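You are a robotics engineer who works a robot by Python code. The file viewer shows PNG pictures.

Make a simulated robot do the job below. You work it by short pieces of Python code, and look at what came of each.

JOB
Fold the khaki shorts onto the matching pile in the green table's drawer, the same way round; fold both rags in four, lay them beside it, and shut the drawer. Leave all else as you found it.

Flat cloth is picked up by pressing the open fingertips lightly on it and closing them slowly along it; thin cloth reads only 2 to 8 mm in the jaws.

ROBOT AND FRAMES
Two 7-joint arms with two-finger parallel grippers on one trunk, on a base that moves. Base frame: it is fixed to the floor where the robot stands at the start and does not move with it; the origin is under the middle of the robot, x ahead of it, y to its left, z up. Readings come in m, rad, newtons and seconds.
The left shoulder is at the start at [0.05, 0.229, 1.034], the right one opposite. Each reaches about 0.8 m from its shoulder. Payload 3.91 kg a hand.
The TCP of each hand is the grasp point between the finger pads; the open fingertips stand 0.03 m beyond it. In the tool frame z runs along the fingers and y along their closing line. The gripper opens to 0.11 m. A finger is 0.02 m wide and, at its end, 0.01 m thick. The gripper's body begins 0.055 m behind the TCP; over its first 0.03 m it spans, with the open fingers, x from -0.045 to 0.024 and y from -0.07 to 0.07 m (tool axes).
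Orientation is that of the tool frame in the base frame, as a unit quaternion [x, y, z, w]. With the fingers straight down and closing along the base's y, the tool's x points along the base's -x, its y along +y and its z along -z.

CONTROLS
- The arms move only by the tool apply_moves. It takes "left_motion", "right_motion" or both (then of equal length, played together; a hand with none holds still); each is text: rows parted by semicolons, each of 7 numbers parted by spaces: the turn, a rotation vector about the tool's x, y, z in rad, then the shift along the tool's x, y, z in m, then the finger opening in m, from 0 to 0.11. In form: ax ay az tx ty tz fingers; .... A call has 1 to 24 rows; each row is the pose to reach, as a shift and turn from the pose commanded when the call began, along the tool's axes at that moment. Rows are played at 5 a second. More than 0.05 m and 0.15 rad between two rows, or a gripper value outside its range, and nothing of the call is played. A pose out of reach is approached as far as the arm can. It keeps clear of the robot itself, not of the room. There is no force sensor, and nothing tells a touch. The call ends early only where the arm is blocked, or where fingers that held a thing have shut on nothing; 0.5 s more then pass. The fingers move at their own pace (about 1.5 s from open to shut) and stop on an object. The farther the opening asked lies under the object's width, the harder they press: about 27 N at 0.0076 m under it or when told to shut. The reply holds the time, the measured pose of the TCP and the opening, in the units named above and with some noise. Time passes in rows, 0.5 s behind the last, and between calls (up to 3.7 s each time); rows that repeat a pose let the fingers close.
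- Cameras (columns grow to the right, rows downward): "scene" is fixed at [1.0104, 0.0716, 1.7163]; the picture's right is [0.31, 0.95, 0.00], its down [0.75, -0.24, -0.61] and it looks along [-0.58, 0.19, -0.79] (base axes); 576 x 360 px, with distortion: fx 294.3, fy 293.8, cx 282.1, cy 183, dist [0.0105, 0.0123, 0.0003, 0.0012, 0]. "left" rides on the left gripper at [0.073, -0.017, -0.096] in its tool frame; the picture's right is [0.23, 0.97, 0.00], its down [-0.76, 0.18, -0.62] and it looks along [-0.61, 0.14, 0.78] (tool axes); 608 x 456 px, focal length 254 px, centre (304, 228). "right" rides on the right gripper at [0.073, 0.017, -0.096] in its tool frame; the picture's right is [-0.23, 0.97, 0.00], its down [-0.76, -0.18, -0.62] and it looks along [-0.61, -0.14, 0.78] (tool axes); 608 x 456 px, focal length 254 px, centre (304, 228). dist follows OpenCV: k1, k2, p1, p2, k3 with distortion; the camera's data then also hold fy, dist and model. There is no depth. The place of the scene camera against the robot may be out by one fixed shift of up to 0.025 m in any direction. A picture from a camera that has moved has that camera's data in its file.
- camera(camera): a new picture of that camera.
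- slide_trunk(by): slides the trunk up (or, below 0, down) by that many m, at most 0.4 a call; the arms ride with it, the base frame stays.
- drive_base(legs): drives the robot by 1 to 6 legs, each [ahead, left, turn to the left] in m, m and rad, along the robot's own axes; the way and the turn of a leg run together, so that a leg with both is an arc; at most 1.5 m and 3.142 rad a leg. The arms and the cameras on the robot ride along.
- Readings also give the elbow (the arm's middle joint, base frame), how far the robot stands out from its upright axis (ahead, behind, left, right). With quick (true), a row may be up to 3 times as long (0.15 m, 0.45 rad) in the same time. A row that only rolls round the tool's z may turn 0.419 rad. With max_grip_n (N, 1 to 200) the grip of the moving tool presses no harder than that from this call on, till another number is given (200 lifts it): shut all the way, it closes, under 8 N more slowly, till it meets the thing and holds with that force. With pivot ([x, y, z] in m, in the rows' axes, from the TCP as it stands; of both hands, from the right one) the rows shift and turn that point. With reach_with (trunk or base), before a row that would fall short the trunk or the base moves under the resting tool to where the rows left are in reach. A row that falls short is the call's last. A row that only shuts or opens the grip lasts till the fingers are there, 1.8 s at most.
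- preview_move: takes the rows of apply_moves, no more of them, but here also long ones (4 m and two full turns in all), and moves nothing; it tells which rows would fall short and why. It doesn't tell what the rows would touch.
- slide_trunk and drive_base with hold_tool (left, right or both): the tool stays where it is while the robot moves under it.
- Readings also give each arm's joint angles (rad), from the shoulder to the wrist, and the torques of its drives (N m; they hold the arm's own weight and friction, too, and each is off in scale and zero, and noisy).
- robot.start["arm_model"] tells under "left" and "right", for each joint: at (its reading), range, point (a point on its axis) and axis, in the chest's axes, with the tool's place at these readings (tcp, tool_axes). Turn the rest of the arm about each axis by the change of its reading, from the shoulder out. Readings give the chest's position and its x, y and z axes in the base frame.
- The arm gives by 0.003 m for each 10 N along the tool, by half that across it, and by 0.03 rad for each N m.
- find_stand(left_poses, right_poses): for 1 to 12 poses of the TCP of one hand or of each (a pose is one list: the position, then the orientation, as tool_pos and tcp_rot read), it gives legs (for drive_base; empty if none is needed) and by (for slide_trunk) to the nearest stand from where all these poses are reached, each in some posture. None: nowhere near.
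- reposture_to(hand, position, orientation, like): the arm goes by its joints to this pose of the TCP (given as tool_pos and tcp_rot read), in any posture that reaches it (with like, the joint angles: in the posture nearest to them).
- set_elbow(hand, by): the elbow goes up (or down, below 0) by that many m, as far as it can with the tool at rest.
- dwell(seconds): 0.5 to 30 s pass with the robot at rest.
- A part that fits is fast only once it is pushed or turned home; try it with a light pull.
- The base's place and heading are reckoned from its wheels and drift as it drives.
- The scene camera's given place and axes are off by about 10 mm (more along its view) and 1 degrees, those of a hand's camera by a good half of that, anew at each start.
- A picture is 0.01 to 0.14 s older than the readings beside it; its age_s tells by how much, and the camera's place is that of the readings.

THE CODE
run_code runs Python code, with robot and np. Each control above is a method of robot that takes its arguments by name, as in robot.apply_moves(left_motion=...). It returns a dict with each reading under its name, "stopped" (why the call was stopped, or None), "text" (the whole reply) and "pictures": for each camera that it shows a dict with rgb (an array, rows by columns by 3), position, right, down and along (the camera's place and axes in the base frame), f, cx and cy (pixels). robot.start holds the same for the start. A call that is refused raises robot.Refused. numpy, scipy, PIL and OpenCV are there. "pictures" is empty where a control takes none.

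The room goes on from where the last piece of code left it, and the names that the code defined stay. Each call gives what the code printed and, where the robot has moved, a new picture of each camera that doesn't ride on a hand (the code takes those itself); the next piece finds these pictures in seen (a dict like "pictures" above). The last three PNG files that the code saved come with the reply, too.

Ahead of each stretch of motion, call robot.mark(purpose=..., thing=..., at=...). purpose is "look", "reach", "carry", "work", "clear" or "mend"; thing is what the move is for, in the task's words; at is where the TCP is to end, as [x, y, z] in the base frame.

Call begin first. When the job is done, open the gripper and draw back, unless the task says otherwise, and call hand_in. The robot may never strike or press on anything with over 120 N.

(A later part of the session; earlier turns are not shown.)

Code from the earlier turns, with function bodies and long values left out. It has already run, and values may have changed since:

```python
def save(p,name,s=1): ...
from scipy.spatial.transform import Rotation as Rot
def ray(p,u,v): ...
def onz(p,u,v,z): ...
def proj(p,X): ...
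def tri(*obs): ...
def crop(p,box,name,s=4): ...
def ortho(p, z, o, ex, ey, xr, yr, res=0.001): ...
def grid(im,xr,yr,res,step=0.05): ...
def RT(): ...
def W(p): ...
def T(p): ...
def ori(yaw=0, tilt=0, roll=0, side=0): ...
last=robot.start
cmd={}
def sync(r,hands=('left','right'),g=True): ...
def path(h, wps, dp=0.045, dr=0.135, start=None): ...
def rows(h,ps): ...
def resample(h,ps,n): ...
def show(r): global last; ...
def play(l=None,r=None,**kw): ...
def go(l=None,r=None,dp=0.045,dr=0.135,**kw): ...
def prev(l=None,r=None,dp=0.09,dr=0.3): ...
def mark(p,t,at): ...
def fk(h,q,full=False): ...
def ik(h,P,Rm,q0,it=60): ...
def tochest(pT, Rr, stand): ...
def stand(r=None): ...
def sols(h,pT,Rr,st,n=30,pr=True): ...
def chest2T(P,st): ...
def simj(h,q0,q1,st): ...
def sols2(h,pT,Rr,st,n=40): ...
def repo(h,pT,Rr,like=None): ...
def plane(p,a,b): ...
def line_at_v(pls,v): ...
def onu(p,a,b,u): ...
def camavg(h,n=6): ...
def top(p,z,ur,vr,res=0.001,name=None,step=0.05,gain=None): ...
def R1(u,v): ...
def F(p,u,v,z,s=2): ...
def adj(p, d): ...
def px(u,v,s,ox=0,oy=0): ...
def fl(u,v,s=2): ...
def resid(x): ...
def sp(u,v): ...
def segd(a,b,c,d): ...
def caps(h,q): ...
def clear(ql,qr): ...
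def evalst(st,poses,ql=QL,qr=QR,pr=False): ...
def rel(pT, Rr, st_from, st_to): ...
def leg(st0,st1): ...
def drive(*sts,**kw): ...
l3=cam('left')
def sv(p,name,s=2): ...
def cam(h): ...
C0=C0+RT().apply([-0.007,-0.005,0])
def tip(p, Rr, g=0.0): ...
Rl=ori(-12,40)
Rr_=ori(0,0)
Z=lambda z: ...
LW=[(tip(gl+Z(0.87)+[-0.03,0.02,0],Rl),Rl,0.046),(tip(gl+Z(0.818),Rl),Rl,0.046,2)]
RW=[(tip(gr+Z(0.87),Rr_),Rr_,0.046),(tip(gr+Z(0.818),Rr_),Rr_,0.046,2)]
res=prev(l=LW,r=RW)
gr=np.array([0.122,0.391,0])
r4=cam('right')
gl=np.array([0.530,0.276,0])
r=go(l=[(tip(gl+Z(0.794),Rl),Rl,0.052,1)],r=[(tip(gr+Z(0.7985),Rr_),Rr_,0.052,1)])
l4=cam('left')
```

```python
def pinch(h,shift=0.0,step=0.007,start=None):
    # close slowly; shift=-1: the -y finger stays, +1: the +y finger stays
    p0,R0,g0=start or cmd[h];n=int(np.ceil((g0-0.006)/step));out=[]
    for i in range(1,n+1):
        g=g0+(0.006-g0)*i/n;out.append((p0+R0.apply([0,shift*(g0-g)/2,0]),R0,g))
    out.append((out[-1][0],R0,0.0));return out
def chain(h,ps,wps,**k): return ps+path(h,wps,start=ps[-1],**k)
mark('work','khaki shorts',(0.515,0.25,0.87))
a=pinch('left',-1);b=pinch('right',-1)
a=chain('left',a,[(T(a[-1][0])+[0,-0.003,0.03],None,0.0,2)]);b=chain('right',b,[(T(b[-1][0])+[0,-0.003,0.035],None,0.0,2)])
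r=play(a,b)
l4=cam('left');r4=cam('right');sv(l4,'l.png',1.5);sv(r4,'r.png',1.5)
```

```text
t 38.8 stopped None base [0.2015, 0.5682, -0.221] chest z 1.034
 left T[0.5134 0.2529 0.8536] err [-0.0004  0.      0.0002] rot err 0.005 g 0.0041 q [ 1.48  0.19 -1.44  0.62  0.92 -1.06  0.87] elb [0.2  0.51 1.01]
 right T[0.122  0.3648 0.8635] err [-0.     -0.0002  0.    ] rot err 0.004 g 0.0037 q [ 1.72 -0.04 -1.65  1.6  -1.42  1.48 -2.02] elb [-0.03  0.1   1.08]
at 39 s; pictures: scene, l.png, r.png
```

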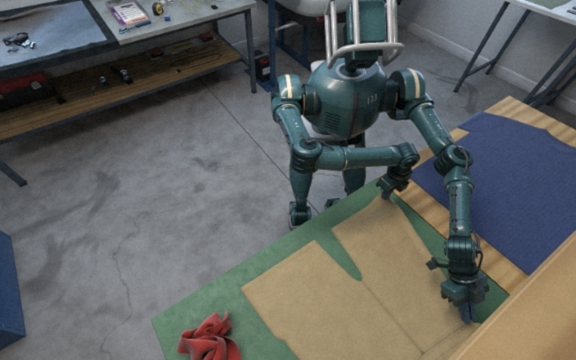

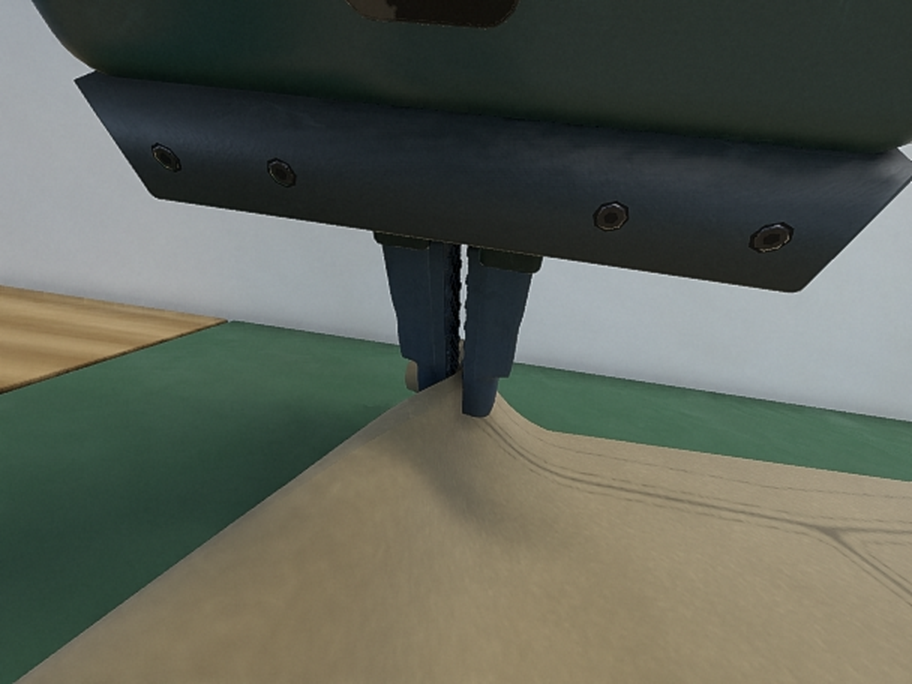

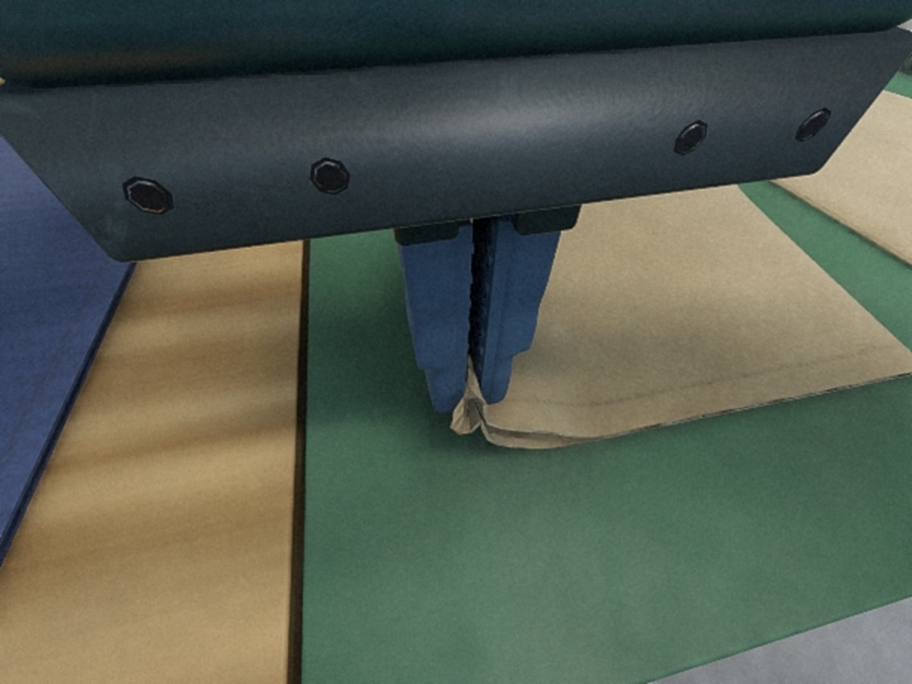

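```python
Rl2=ori(-18,44)
LW=[(tip((0.525,0.228,0.868),Rl2),Rl2,None,4)]
RW=[(tip((0.123,0.33,0.90),Rr_),None,None,2),(tip((0.124,0.275,0.945),Rr_),None,None,2)]
res=prev(l=LW,r=RW)
if 'every row' in res['text']:
    mark('work','khaki shorts',(0.515,-0.03,0.89))
    r=go(l=LW,r=RW)
    s=stand();r=drive((s[0]-0.003,s[1]-0.255,s[2]))
    l4=cam('left');r4=cam('right');sv(l4,'l.png',1.5);sv(r4,'r.png',1.5);s3=cam('scene');crop(s3,(130,130,576,360),'c.png',3)
```

```text
every row is in reach
t 40.1 stopped None base [0.2015, 0.5682, -0.221] chest z 1.034
 left T[0.5114 0.2326 0.896 ] err [-0.0006  0.0004 -0.0005] rot err 0.006 g 0.0041 q [ 1.52  0.2  -1.42  0.69  0.91 -1.03  0.81] elb [0.2  0.51 1.02]
 right T[0.1233 0.2746 0.975 ] err [-0.0007 -0.0004  0.    ] rot err 0.004 g 0.0037 q [ 1.88  0.19 -1.51  1.6  -1.26  1.67 -2.22] elb [-0.07  0.05  1.13]
t 42.8 stopped None base [0.2669, 0.3311, -0.217] chest z 1.034
 left T[ 0.5104 -0.0161  0.896 ] err [0. 0. 0.] rot err 0.000 g 0.0041 q [ 1.52  0.2  -1.42  0.69  0.91 -1.03  0.81] elb [0.2  0.26 1.02]
 right T[0.1217 0.0251 0.9744] err [0. 0. 0.] rot err 0.000 g 0.0037 q [ 1.88  0.19 -1.52  1.6  -1.26  1.67 -2.22] elb [-0.07 -0.2   1.13]
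stand [ -0.246   0.2   -29.033   1.034]
at 43 s; pictures: scene, l.png, r.png, c.png
```

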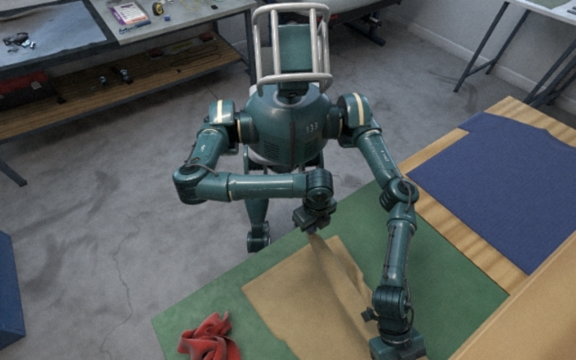

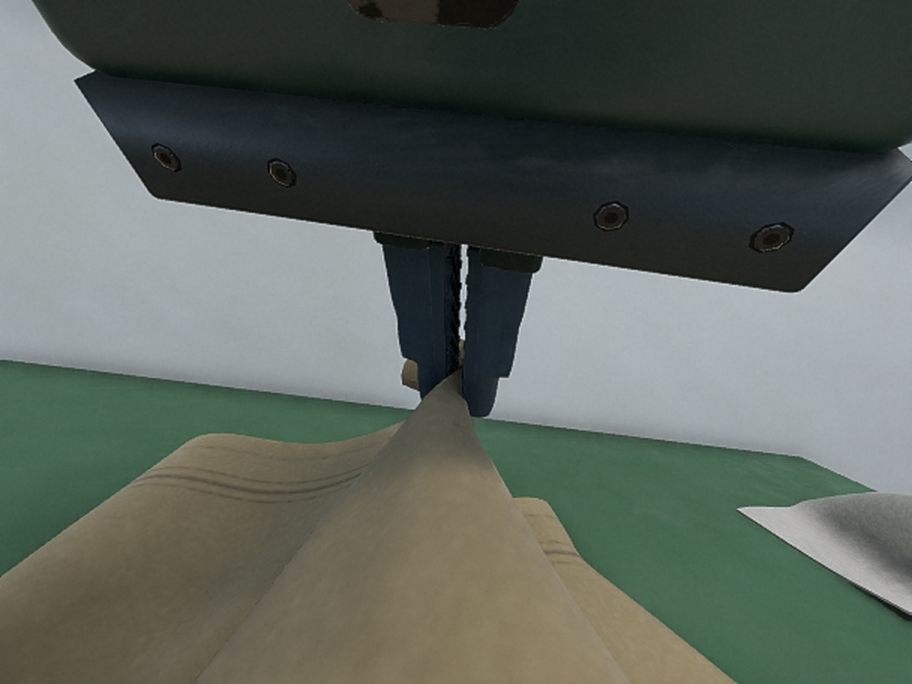

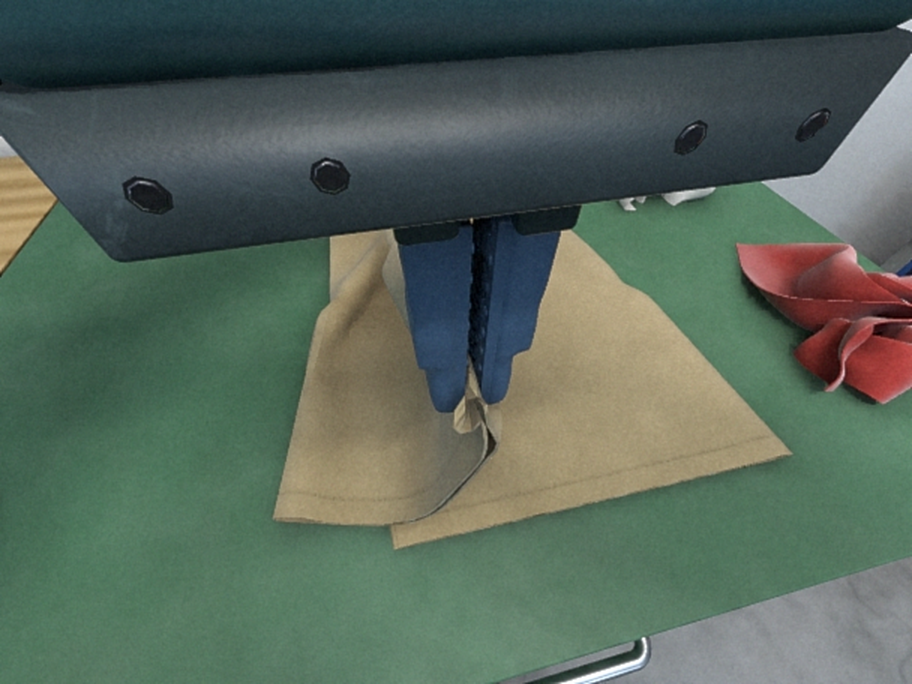

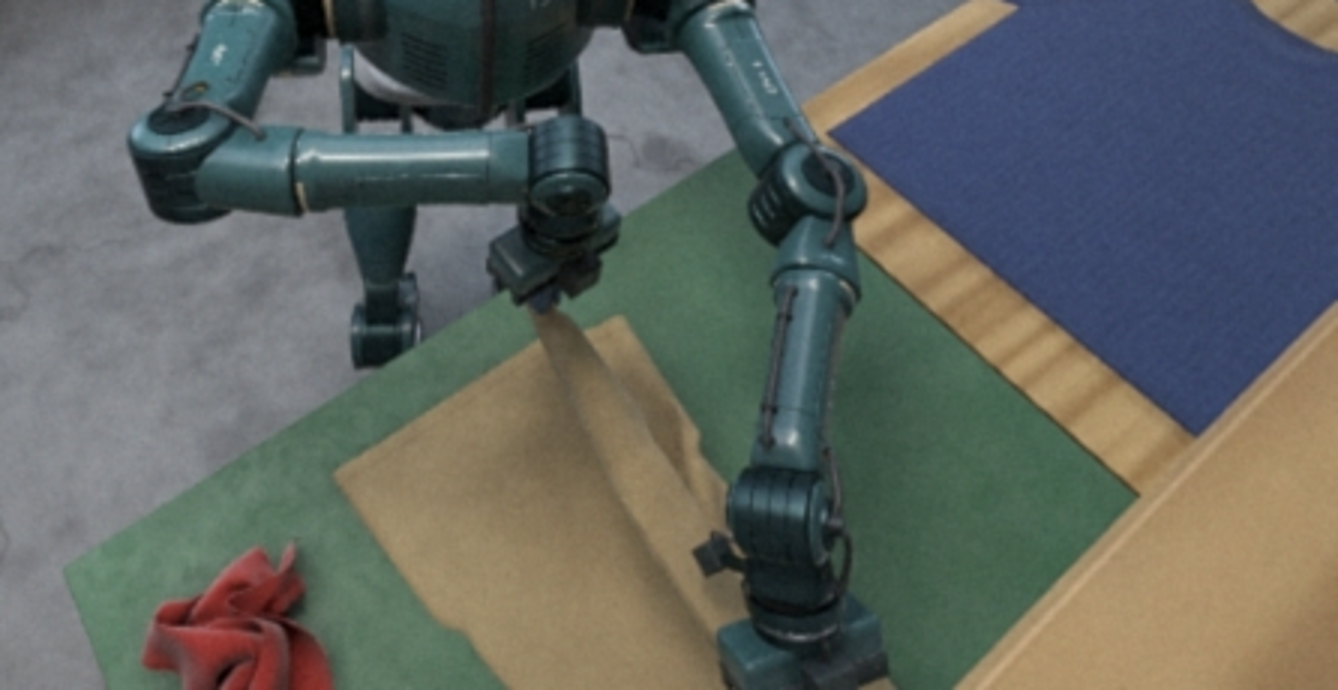

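```python
a=F(r4,793,455,0.803,1.5);b=F(r4,394,549,0.801,1.5);print(a,b)
print('waist R',F(l4,548,500,0.812,1.5),F(l4,585,560,0.803,1.5),'far corner',F(l4,801,457,0.798,1.5))
print(ori(0,0,0,25).as_matrix()[:,2])
Rl3=ori(-20,46);Rr3=ori(0,0,0,22)
LW=[(tip((0.525,-0.036,0.850),Rl2),Rl2,None,3),(tip((0.524,-0.052,0.812),Rl3),Rl3,None,4)]
RW=[(tip((0.123,-0.085,0.905),Rr_),ori(0,0,0,10),None,3),(tip((0.122,-0.145,0.845),Rr3),Rr3,None,2),(tip((0.122,-0.168,0.812),Rr3),Rr3,None,2)]
res=prev(l=LW,r=RW)
```

```text
[ 0.0998 -0.2148  0.803 ] [0.1011 0.0701 0.801 ]
waist R [ 0.5648 -0.0913  0.812 ] [ 0.5327 -0.098   0.803 ] far corner [ 0.7042 -0.4378  0.798 ]
[-0.1207  0.405  -0.9063]
every row is in reach
at 43 s; pictures: scene
```

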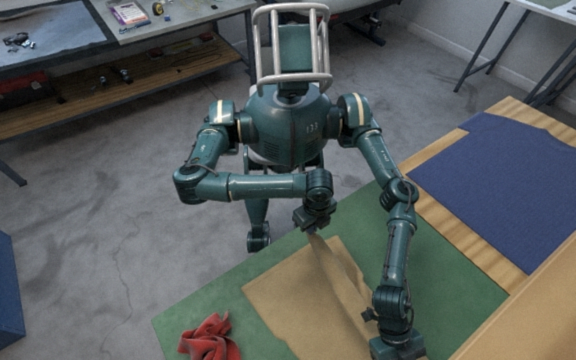

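```python
C0=C0+RT().apply([0.003,0.004,0])
mark('work','khaki shorts',(0.122,-0.175,0.84))
r=go(l=LW,r=RW)
l4=cam('left');r4=cam('right');sv(l4,'l.png',1.5);sv(r4,'r.png',1.5);s3=cam('scene');top(s3,0.806,(0,0.6),(-0.4,0.3),0.0008,'c.png')
```

```text
t 45.6 stopped None base [0.2669, 0.3308, -0.217] chest z 1.033
 left T[ 0.5097 -0.0475  0.84  ] err [-0.0005 -0.0005 -0.    ] rot err 0.004 g 0.0041 q [ 1.44  0.07 -1.42  0.46  0.87 -0.86  0.75] elb [0.18 0.22 0.99]
 right T[ 0.1224 -0.1798  0.8432] err [ 0.0004 -0.0005  0.0004] rot err 0.005 g 0.0037 q [ 1.5   0.66 -1.51  1.43 -1.26  1.48 -2.9 ] elb [-0.17 -0.31  1.02]
at 46 s; pictures: scene, l.png, r.png, c.png
```

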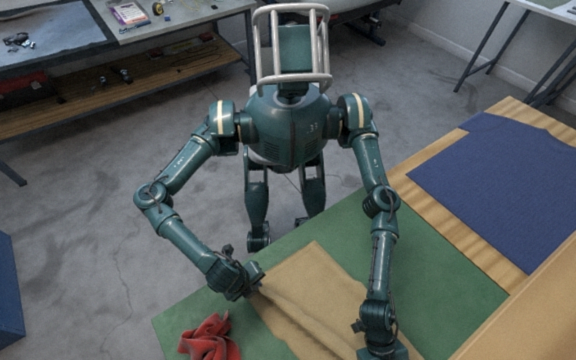

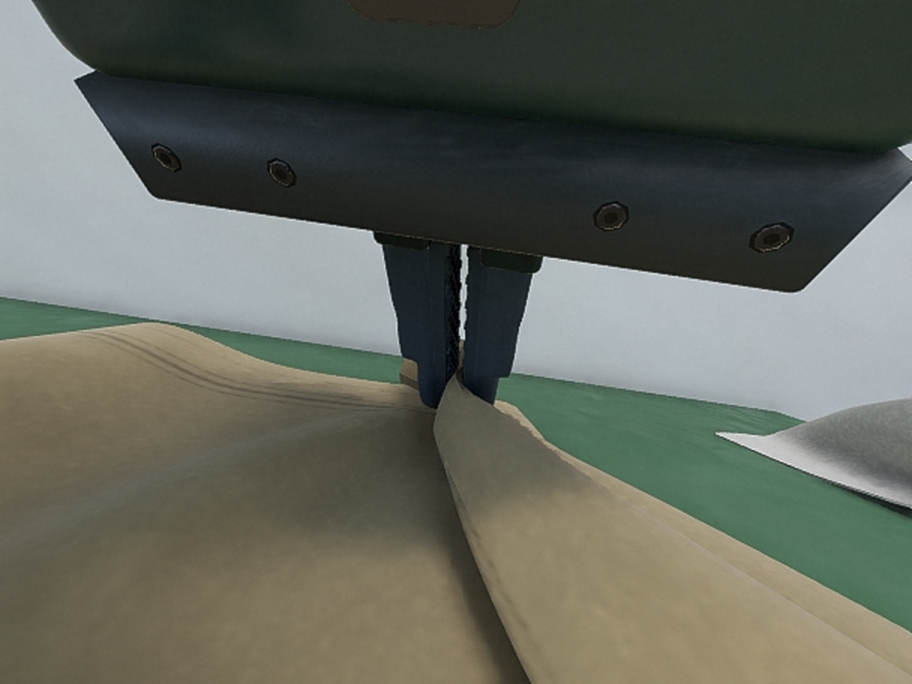

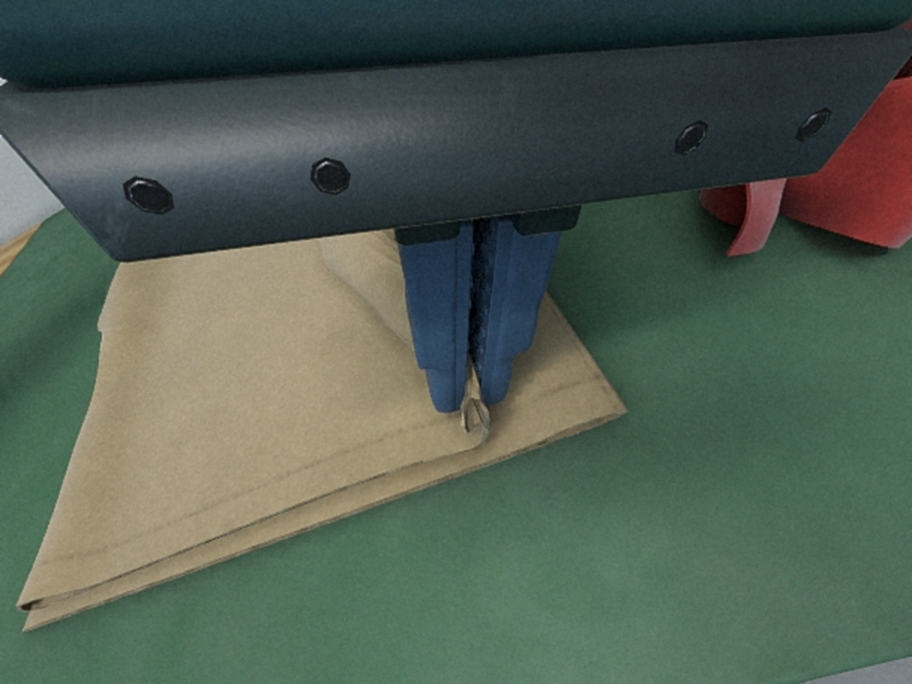

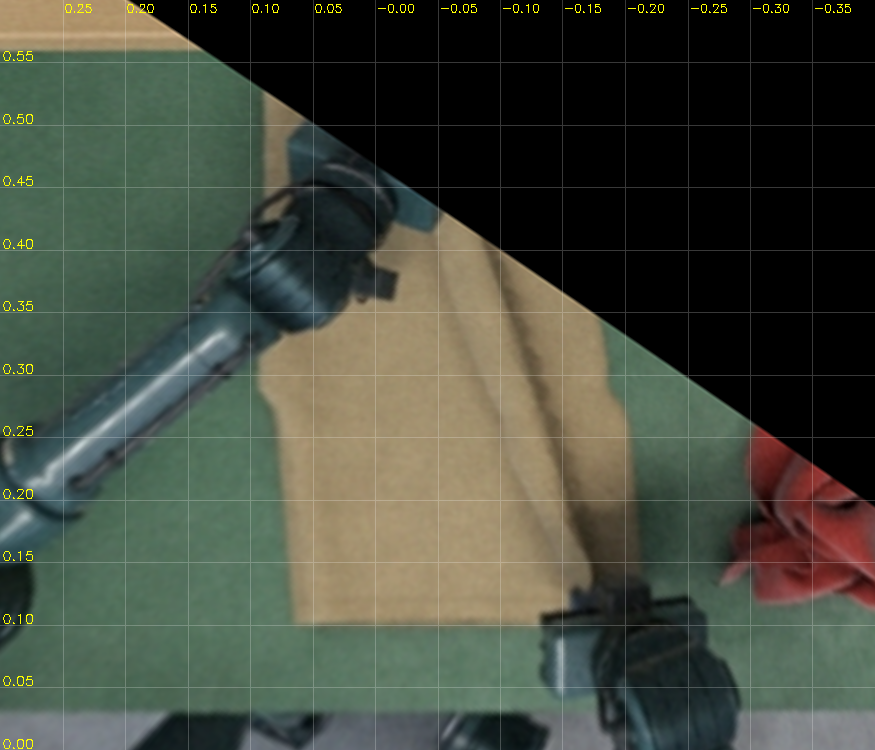

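```python
pl=T(cmd['left'][0]);pr_=T(cmd['right'][0])
Rr4=ori(-6,0,0,8)
LW=[(pl+[-0.008,-0.022,0.004],ori(-20,48),0.06,5)]
RW=[(tip((0.124,-0.203,0.811),Rr4,0.07),Rr4,0.07,5)]
res=prev(l=LW,r=RW)
if 'every row' in res['text']:
    mark('clear','khaki shorts',RW[0][0])
    r=go(l=LW,r=RW)
    l4=cam('left');r4=cam('right');sv(l4,'l.png',1.5);sv(r4,'r.png',1.5);s3=cam('scene');top(s3,0.806,(0,0.6),(-0.4,0.3),0.0008,'c.png')
```

```text
every row is in reach
t 47.6 stopped None base [0.267, 0.3308, -0.217] chest z 1.033
 left T[ 0.5028 -0.0685  0.8436] err [ 0.0006  0.0005 -0.0004] rot err 0.003 g 0.0596 q [ 1.44 -0.01 -1.42  0.37  0.84 -0.82  0.78] elb [0.17 0.2  0.99]
 right T[ 0.1231 -0.2076  0.8475] err [-0.0005 -0.0005  0.0008] rot err 0.004 g 0.0699 q [ 1.59  0.65 -1.59  1.48 -1.43  1.51 -2.72] elb [-0.17 -0.31  1.04]
at 48 s; pictures: scene, l.png, r.png, c.png
```

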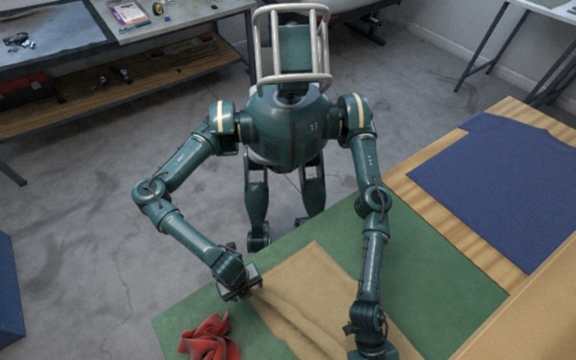

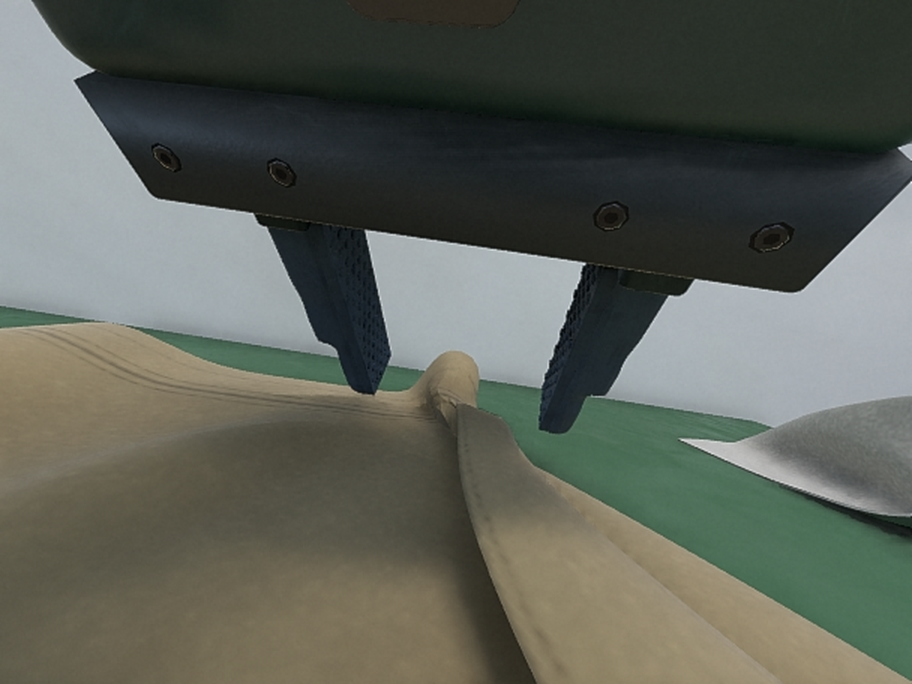

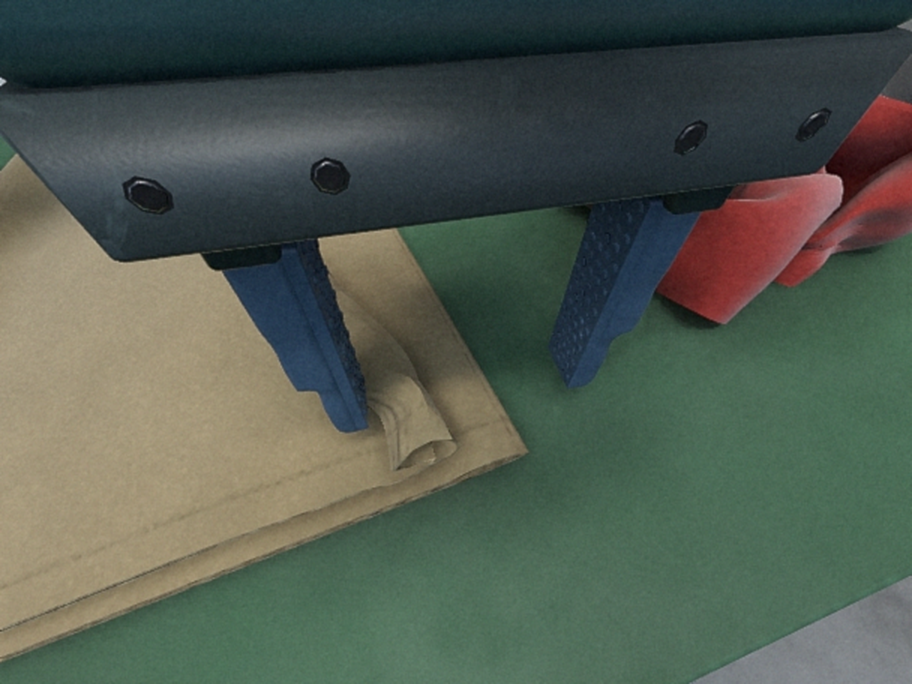

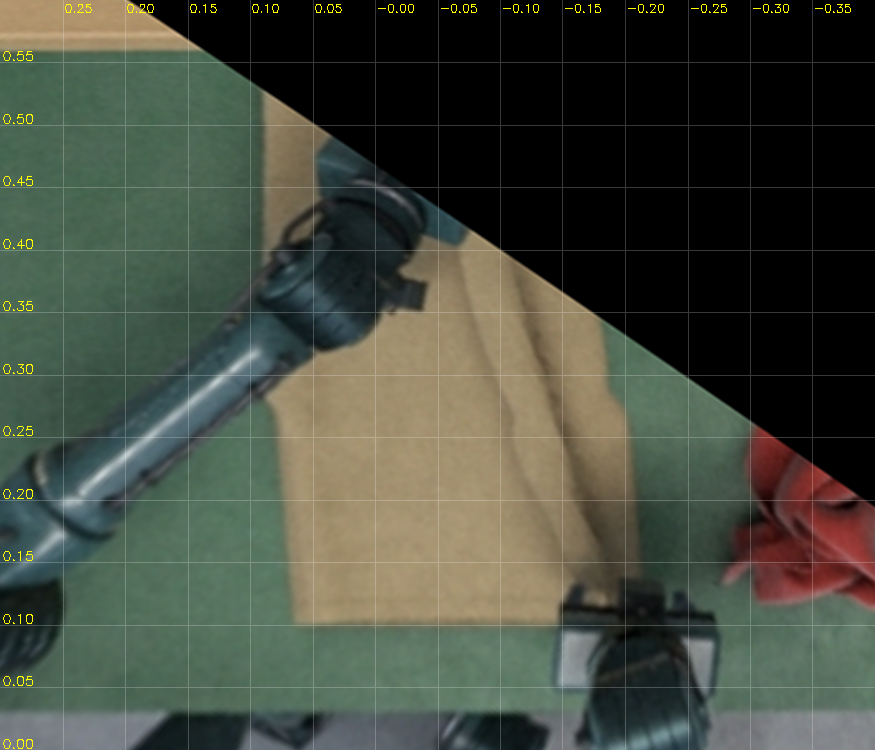

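```python
Rl5=ori(-22,42);Rr5=ori(-12,8,0,0)
pl=T(cmd['left'][0]);pr_=T(cmd['right'][0])
LW=[(pl+[-0.015,0.008,0.035],None,0.055,1),(tip((0.415,-0.035,0.838),Rl5),Rl5,0.0,4),(tip((0.41,-0.038,0.803),Rl5),None,None,2),(tip((0.385,-0.150,0.803),Rl5),None,None,6),(tip((0.38,-0.175,0.815),Rl5),None,None,1),(tip((0.33,-0.11,0.90),Rl5),None,None,3)]
RW=[(pr_+[0.005,0.008,0.035],None,0.06,1),(tip((0.225,-0.092,0.838),Rr5),Rr5,0.0,4),(tip((0.225,-0.095,0.8055),Rr5),None,None,2),(tip((0.208,-0.195,0.8055),Rr5),None,None,6),(tip((0.205,-0.215,0.818),Rr5),None,None,1),(tip((0.10,-0.22,0.93),Rr5),None,None,3)]
res=prev(l=LW,r=RW)
st=stand()
print(evalst(st,[((LW[i][0],Rl5),(RW[i][0],Rr5)) for i in (1,2,3,4,5)],np.array(last['left_joint angles']),np.array(last['right_joint angles']),True))
```

```text
every row is in reach
[ 1.45  0.36 -1.46  1.24  0.8  -1.22  1.1 ] [ 1.65  0.2  -1.62  1.21 -1.57  1.46 -2.42] err 0.000 0.000 arm 0.019 torso 0.248
[ 1.4   0.35 -1.48  1.23  0.76 -1.18  1.14] [ 1.6   0.2  -1.65  1.21 -1.61  1.41 -2.42] err 0.000 0.000 arm 0.015 torso 0.249
[ 1.43 -0.08 -1.48  0.69  0.77 -1.1   1.06] [ 1.6   0.38 -1.65  1.18 -1.59  1.4  -2.63] err 0.000 0.000 arm 0.003 torso 0.199
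[ 1.45 -0.24 -1.45  0.44  0.81 -1.05  0.97] [ 1.62  0.41 -1.64  1.16 -1.58  1.42 -2.69] err 0.000 0.000 arm -0.001 torso 0.171
[ 1.56  0.14 -1.42  1.23  0.83 -1.43  1.21] [ 1.82  0.72 -1.56  1.61 -1.45  1.63 -2.55] err 0.000 0.000 arm 0.066 torso 0.238
-0.0009105709272169832
at 48 s; pictures: scene
```

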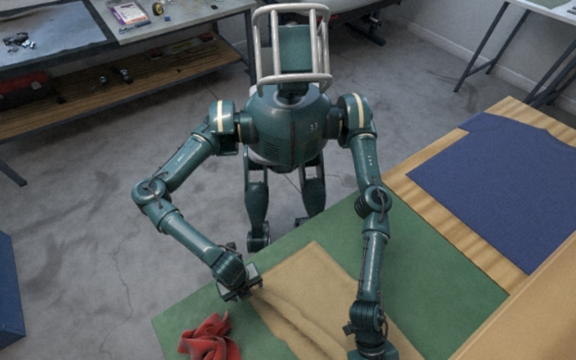

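```python
Rl5=ori(-22,42);Rr5=ori(-10,5,0,0)
LW=[(pl+[-0.015,0.008,0.035],None,0.055,1),(tip((0.43,-0.030,0.838),Rl5),Rl5,0.0,4),(tip((0.425,-0.033,0.803),Rl5),None,None,2),(tip((0.405,-0.140,0.803),Rl5),None,None,6),(tip((0.395,-0.16,0.815),Rl5),None,None,1),(tip((0.33,-0.10,0.90),Rl5),None,None,3)]
RW=[(pr_+[0.005,0.008,0.035],None,0.06,1),(tip((0.195,-0.105,0.838),Rr5),Rr5,0.0,4),(tip((0.195,-0.108,0.8055),Rr5),None,None,2),(tip((0.18,-0.205,0.8055),Rr5),None,None,6),(tip((0.175,-0.222,0.818),Rr5),None,None,1),(tip((0.09,-0.22,0.93),Rr5),None,None,3)]
res=prev(l=LW,r=RW)
w=evalst(st,[((LW[i][0],Rl5),(RW[i][0],Rr5)) for i in (1,2,3,4,5)],np.array(last['left_joint angles']),np.array(last['right_joint angles']),True)
if 'every row' in res['text'] and w>0.025:
    mark('mend','khaki shorts',RW[3][0])
    r=go(l=LW,r=RW,dp=0.049)
    l4=cam('left');r4=cam('right');sv(l4,'l.png',1.5);sv(r4,'r.png',1.5);s3=cam('scene');top(s3,0.806,(0,0.6),(-0.4,0.3),0.0008,'c.png')
```

```text
every row is in reach
[ 1.45  0.36 -1.45  1.19  0.82 -1.19  1.05] [ 1.66  0.29 -1.62  1.33 -1.54  1.5  -2.43] err 0.000 0.000 arm 0.057 torso 0.259
[ 1.4   0.35 -1.48  1.19  0.77 -1.15  1.1 ] [ 1.61  0.3  -1.65  1.33 -1.58  1.45 -2.44] err 0.000 0.000 arm 0.053 torso 0.261
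[ 1.43 -0.07 -1.47  0.64  0.79 -1.06  1.  ] [ 1.6   0.46 -1.65  1.28 -1.57  1.44 -2.66] err 0.000 0.000 arm 0.044 torso 0.201
[ 1.45 -0.17 -1.45  0.51  0.81 -1.05  0.96] [ 1.62  0.49 -1.64  1.27 -1.55  1.46 -2.7 ] err 0.000 0.000 arm 0.038 torso 0.184
[ 1.56  0.17 -1.42  1.28  0.83 -1.45  1.22] [ 1.82  0.73 -1.56  1.61 -1.42  1.67 -2.58] err 0.000 0.000 arm 0.080 torso 0.242
t 51.5 stopped None base [0.2669, 0.3308, -0.217] chest z 1.033
 left T[ 0.3187 -0.0942  0.929 ] err [0.0004 0.0011 0.    ] rot err 0.003 g 0.0000 q [ 1.57  0.18 -1.44  1.31  0.84 -1.44  1.24] elb [0.2  0.25 1.03]
 right T[ 0.0922 -0.2215  0.9605] err [-0.0009 -0.0009  0.0001] rot err 0.002 g 0.0000 q [ 1.82  0.74 -1.55  1.63 -1.42  1.68 -2.57] elb [-0.2  -0.32  1.09]
at 52 s; pictures: scene, l.png, r.png, c.png
```

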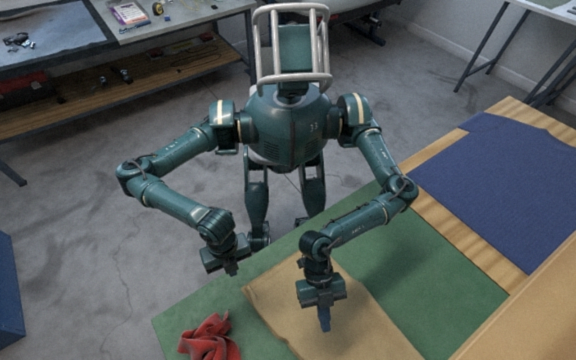

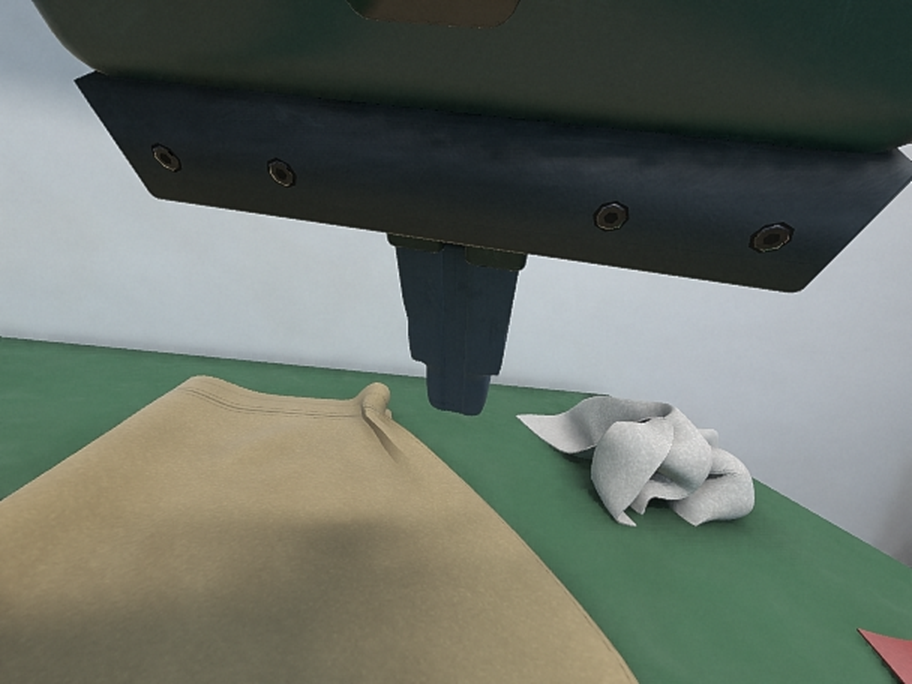

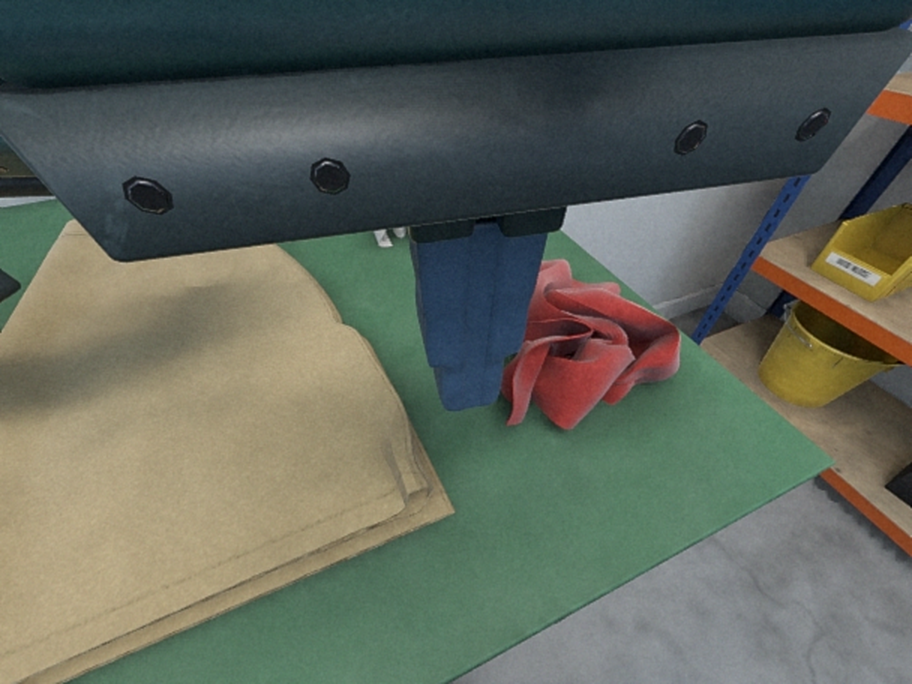

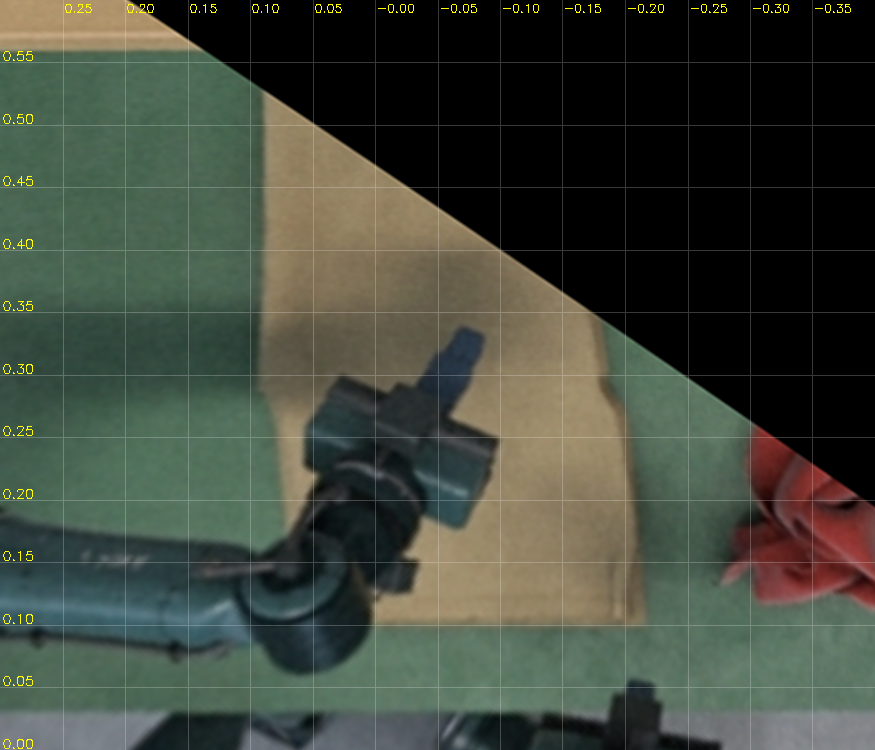

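```python
print('q',last['left_joint angles'],last['right_joint angles'])
for zc in (1.034,1.13):
  st=(-0.275,-0.045,0,zc)
  for rl,rr in ((90,90),(-90,90),(-90,-90),(90,-90)):
    print('zc',zc,'roll',rl,rr,'cam dir v',(RT().inv()*ori(0,0,rl)).as_matrix()[1,0].round(),(RT().inv()*ori(0,0,rr)).as_matrix()[1,0].round())
    seq=[((0.32,0.07,0.9),(0.32,-0.16,0.9),0,0.3),((0.32,0.07,0.88),(0.32,-0.16,0.88),0,0.65),((0.32,0.07,0.83),(0.32,-0.16,0.83),0,1),((0.32,0.07,1.04),(0.32,-0.16,1.04),5,1),((0.18,0.07,0.94),(0.18,-0.16,0.94),15,1),((0.035,0.07,0.845),(0.035,-0.16,0.845),25,1)]
    evalst(st,[((a,ori(0,t,rl*f)),(b,ori(0,t,rr*f))) for a,b,t,f in seq],np.array([1.5,0.6,-1.4,1.3,1.2,-1.4,0.8]),np.array(last['right_joint angles']),True)
  break
```

```text
q [1.566, 0.185, -1.442, 1.306, 0.84, -1.445, 1.237] [1.819, 0.744, -1.546, 1.634, -1.422, 1.676, -2.569]
zc 1.034 roll 90 90 cam dir v 1.0 1.0
[ 1.6   0.26 -1.41  0.96  1.5  -1.72  0.22] [ 1.7   0.27 -1.64  0.96 -1.45  1.62 -1.98] err 0.000 0.000 arm 0.078 torso 0.257
[ 1.57  0.27 -1.43  0.97  1.49 -1.69 -0.32] [ 1.68  0.27 -1.66  0.97 -1.45  1.58 -1.42] err 0.000 0.000 arm 0.082 torso 0.258
[ 1.5   0.27 -1.47  0.98  1.47 -1.6  -0.87] [ 1.61  0.27 -1.7   0.98 -1.47  1.49 -0.87] err 0.000 0.000 arm 0.085 torso 0.259
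[ 1.85  0.2  -1.37  0.83  1.55 -1.87 -0.93] [ 1.94  0.21 -1.6   0.83 -1.39  1.77 -0.93] err 0.000 0.000 arm 0.085 torso 0.234
[ 1.65  0.62 -1.38  1.91  1.46 -1.7  -0.3 ] [ 1.89  0.63 -1.65  1.91 -1.55  1.51 -0.29] err 0.000 0.000 arm 0.085 torso 0.219
[ 1.54  0.64 -1.61  2.49  1.11 -1.69  0.27] [ 1.81  0.6  -1.86  2.49 -1.96  1.47  0.37] err 0.016 0.016 arm 0.067 torso 0.067
zc 1.034 roll -90 90 cam dir v -1.0 1.0
[ 1.57  0.25 -1.34  0.96  1.43 -1.76  1.16] [ 1.7   0.27 -1.64  0.96 -1.45  1.62 -1.98] err 0.000 0.000 arm 0.071 torso 0.257
[ 1.53  0.26 -1.33  0.97  1.41 -1.73  1.72] [ 1.68  0.27 -1.66  0.97 -1.45  1.58 -1.42] err 0.000 0.000 arm 0.052 torso 0.258
[ 1.44  0.26 -1.34  0.98  1.35 -1.66  2.26] [ 1.61  0.27 -1.7   0.98 -1.47  1.49 -0.87] err 0.000 0.000 arm 0.030 torso 0.257
[ 1.79  0.19 -1.24  0.83  1.43 -1.92  2.21] [ 1.94  0.21 -1.6   0.83 -1.39  1.77 -0.93] err 0.000 0.000 arm 0.030 torso 0.234
[ 1.53  0.59 -1.23  1.91  1.39 -1.81  2.83] [ 1.89  0.63 -1.65  1.91 -1.55  1.51 -0.29] err 0.000 0.000 arm 0.030 torso 0.219
[ 0.89  0.63 -1.04  2.49  0.83 -1.99  2.98] [ 1.81  0.6  -1.86  2.49 -1.96  1.47  0.37] err 0.031 0.016 arm 0.030 torso 0.067
zc 1.034 roll -90 -90 cam dir v -1.0 -1.0
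[ 1.57  0.25 -1.34  0.96  1.43 -1.76  1.16] [ 1.69  0.27 -1.61  0.96 -1.47  1.63 -2.92] err 0.000 0.000 arm 0.078 torso 0.257
[ 1.53  0.26 -1.33  0.97  1.41 -1.73  1.72] [ 1.53  0.53 -1.38  1.32 -1.72  1.67 -2.98] err 0.000 0.145 arm 0.130 torso 0.258
[ 1.44  0.26 -1.34  0.98  1.35 -1.66  2.26] [ 2.33  0.2  -2.55  1.74 -1.48  0.49 -2.98] err 0.000 0.202 arm 0.085 torso 0.199
[ 1.79  0.19 -1.24  0.83  1.43 -1.92  2.21] [ 2.81  0.72 -2.55  1.76 -1.42  1.16 -2.98] err 0.000 0.437 arm 0.275 torso 0.240
[ 1.53  0.59 -1.23  1.91  1.39 -1.81  2.83] [ 2.16  0.74 -1.95  2.11 -1.67  1.37 -2.98] err 0.000 0.147 arm 0.128 torso 0.194
[ 0.89  0.63 -1.04  2.49  0.83 -1.99  2.98] [ 2.02  0.53 -2.05  2.49 -1.92  1.29 -2.7 ] err 0.031 0.016 arm 0.084 torso 0.067
zc 1.034 roll 90 -90 cam dir v 1.0 -1.0
[ 1.6   0.26 -1.41  0.96  1.5  -1.72  0.22] [ 1.69  0.27 -1.61  0.96 -1.47  1.63 -2.92] err 0.000 0.000 arm 0.071 torso 0.257
[ 1.57  0.27 -1.43  0.97  1.49 -1.69 -0.32] [ 1.53  0.53 -1.38  1.32 -1.72  1.67 -2.98] err 0.000 0.145 arm 0.155 torso 0.259
[ 1.5   0.27 -1.47  0.98  1.47 -1.6  -0.87] [ 2.33  0.2  -2.55  1.74 -1.48  0.49 -2.98] err 0.000 0.202 arm 0.131 torso 0.199
[ 1.85  0.2  -1.37  0.83  1.55 -1.87 -0.93] [ 2.81  0.72 -2.55  1.76 -1.42  1.16 -2.98] err 0.000 0.437 arm 0.324 torso 0.239
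[ 1.65  0.62 -1.38  1.91  1.46 -1.7  -0.3 ] [ 2.16  0.74 -1.95  2.11 -1.67  1.37 -2.98] err 0.000 0.147 arm 0.166 torso 0.194
[ 1.54  0.64 -1.61  2.49  1.11 -1.69  0.27] [ 2.02  0.53 -2.05  2.49 -1.92  1.29 -2.7 ] err 0.016 0.016 arm 0.109 torso 0.067
at 52 s; pictures: none, as the robot has not moved
```

```python
mark('reach','khaki shorts',(0.32,0.07,0.83))
r=drive((-0.275,-0.045,0))
l5=cam('left');r5=cam('right');sv(l5,'l.png',1.5);sv(r5,'r.png',1.5);s3=cam('scene');top(s3,0.806,(0,0.6),(-0.4,0.3),0.0008,'c.png')
```

```text
t 54.3 stopped None base [0.3133, 0.0933, 0.274] chest z 1.033
 left T[ 0.3616 -0.0243  0.9288] err [0. 0. 0.] rot err 0.000 g 0.0000 q [ 1.57  0.18 -1.44  1.3   0.84 -1.45  1.24] elb [0.09 0.22 1.03]
 right T[ 0.2235 -0.2437  0.9607] err [0. 0. 0.] rot err 0.000 g 0.0000 q [ 1.82  0.74 -1.55  1.63 -1.42  1.68 -2.57] elb [ 0.01 -0.47  1.09]
stand [-0.273 -0.046 -0.901  1.033]
at 54 s; pictures: scene, l.png, r.png, c.png
```

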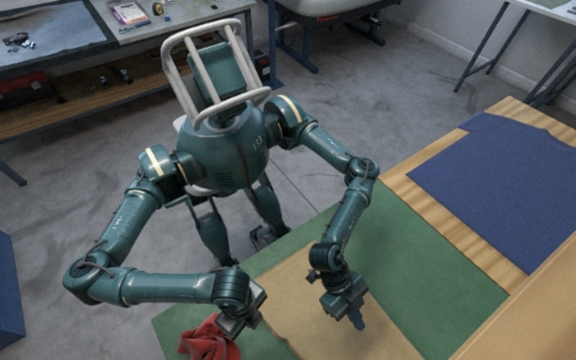

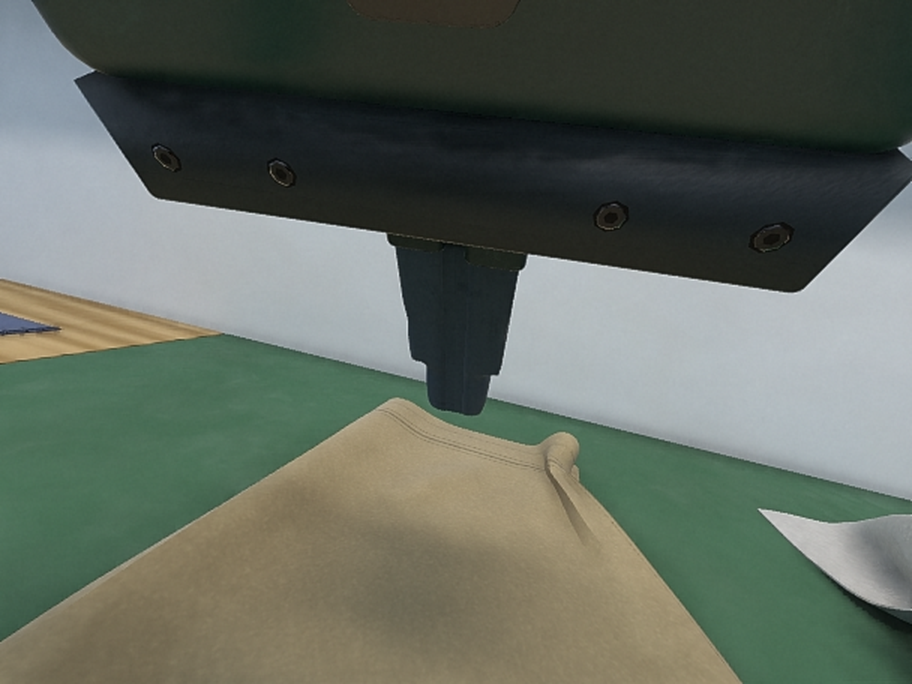

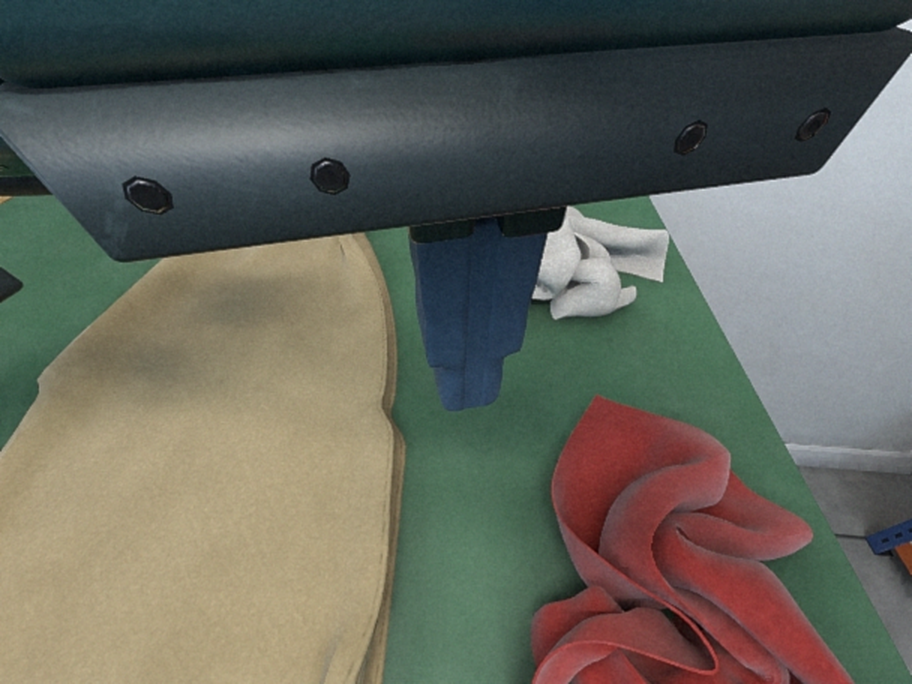

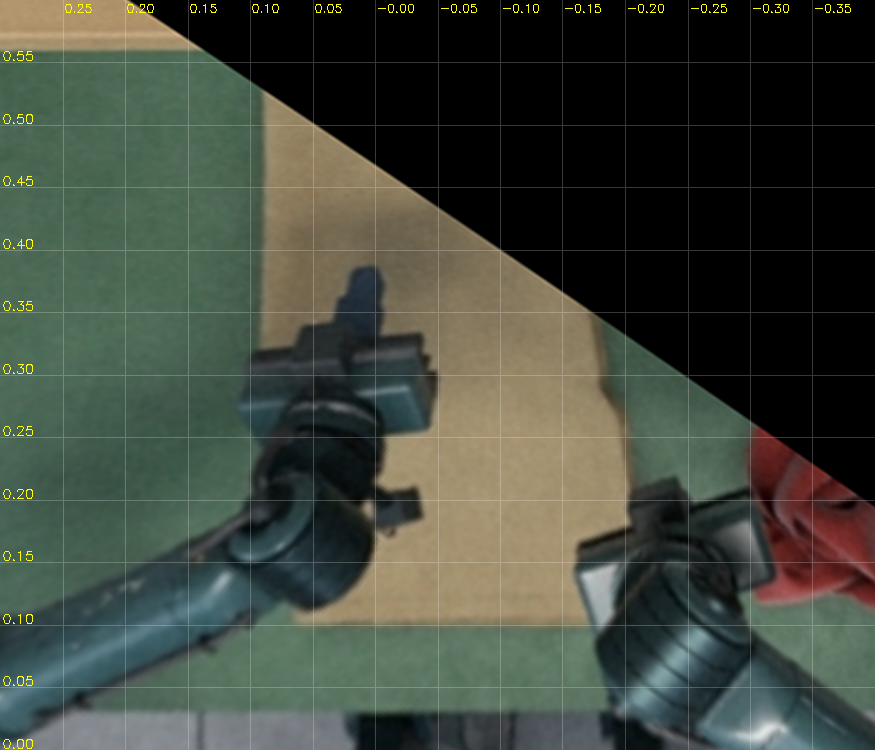

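```python
print('crotch',F(r5,37,380,0.806,1.5),'scene: .285 .095')
print('notch lower',F(r5,391,418,0.801,1.5),F(r5,406,443,0.801,1.5),'scene: (.288,-.189) (.268,-.203)')
print('table right edge',F(r5,650,197,0.798,1.5),F(r5,908,680,0.798,1.5),'-.465')
print('far edge',F(l5,222,335,0.798,1.5),F(l5,910,499,0.798,1.5),'left edge',F(l5,0,361,0.798,1.5))
print('scene tip',T(onz(s3,*proj(s3,W((0.385,0.006,0.806)))[0],0.913)), T(np.array(last['left_tool_pos'])+Rot.from_quat(last['left_tcp_rot']).apply([-0.01,0,0.03])))
top(r5,0.804,(0.1,0.72),(-0.5,0.2),0.0007,'a.png')
```

```text
crotch [0.2922 0.1098 0.806 ] scene: .285 .095
notch lower [ 0.2876 -0.1844  0.801 ] [ 0.2685 -0.1996  0.801 ] scene: (.288,-.189) (.268,-.203)
table right edge [ 0.6647 -0.4589  0.798 ] [ 0.1706 -0.4633  0.798 ] -.465
far edge [0.714  0.4348 0.798 ] [ 0.7133 -0.4309  0.798 ] left edge [0.4775 0.4537 0.798 ]
scene tip [ 0.3868 -0.027   0.913 ] [ 0.3889 -0.0211  0.9131]
at 54 s; pictures: a.png
```

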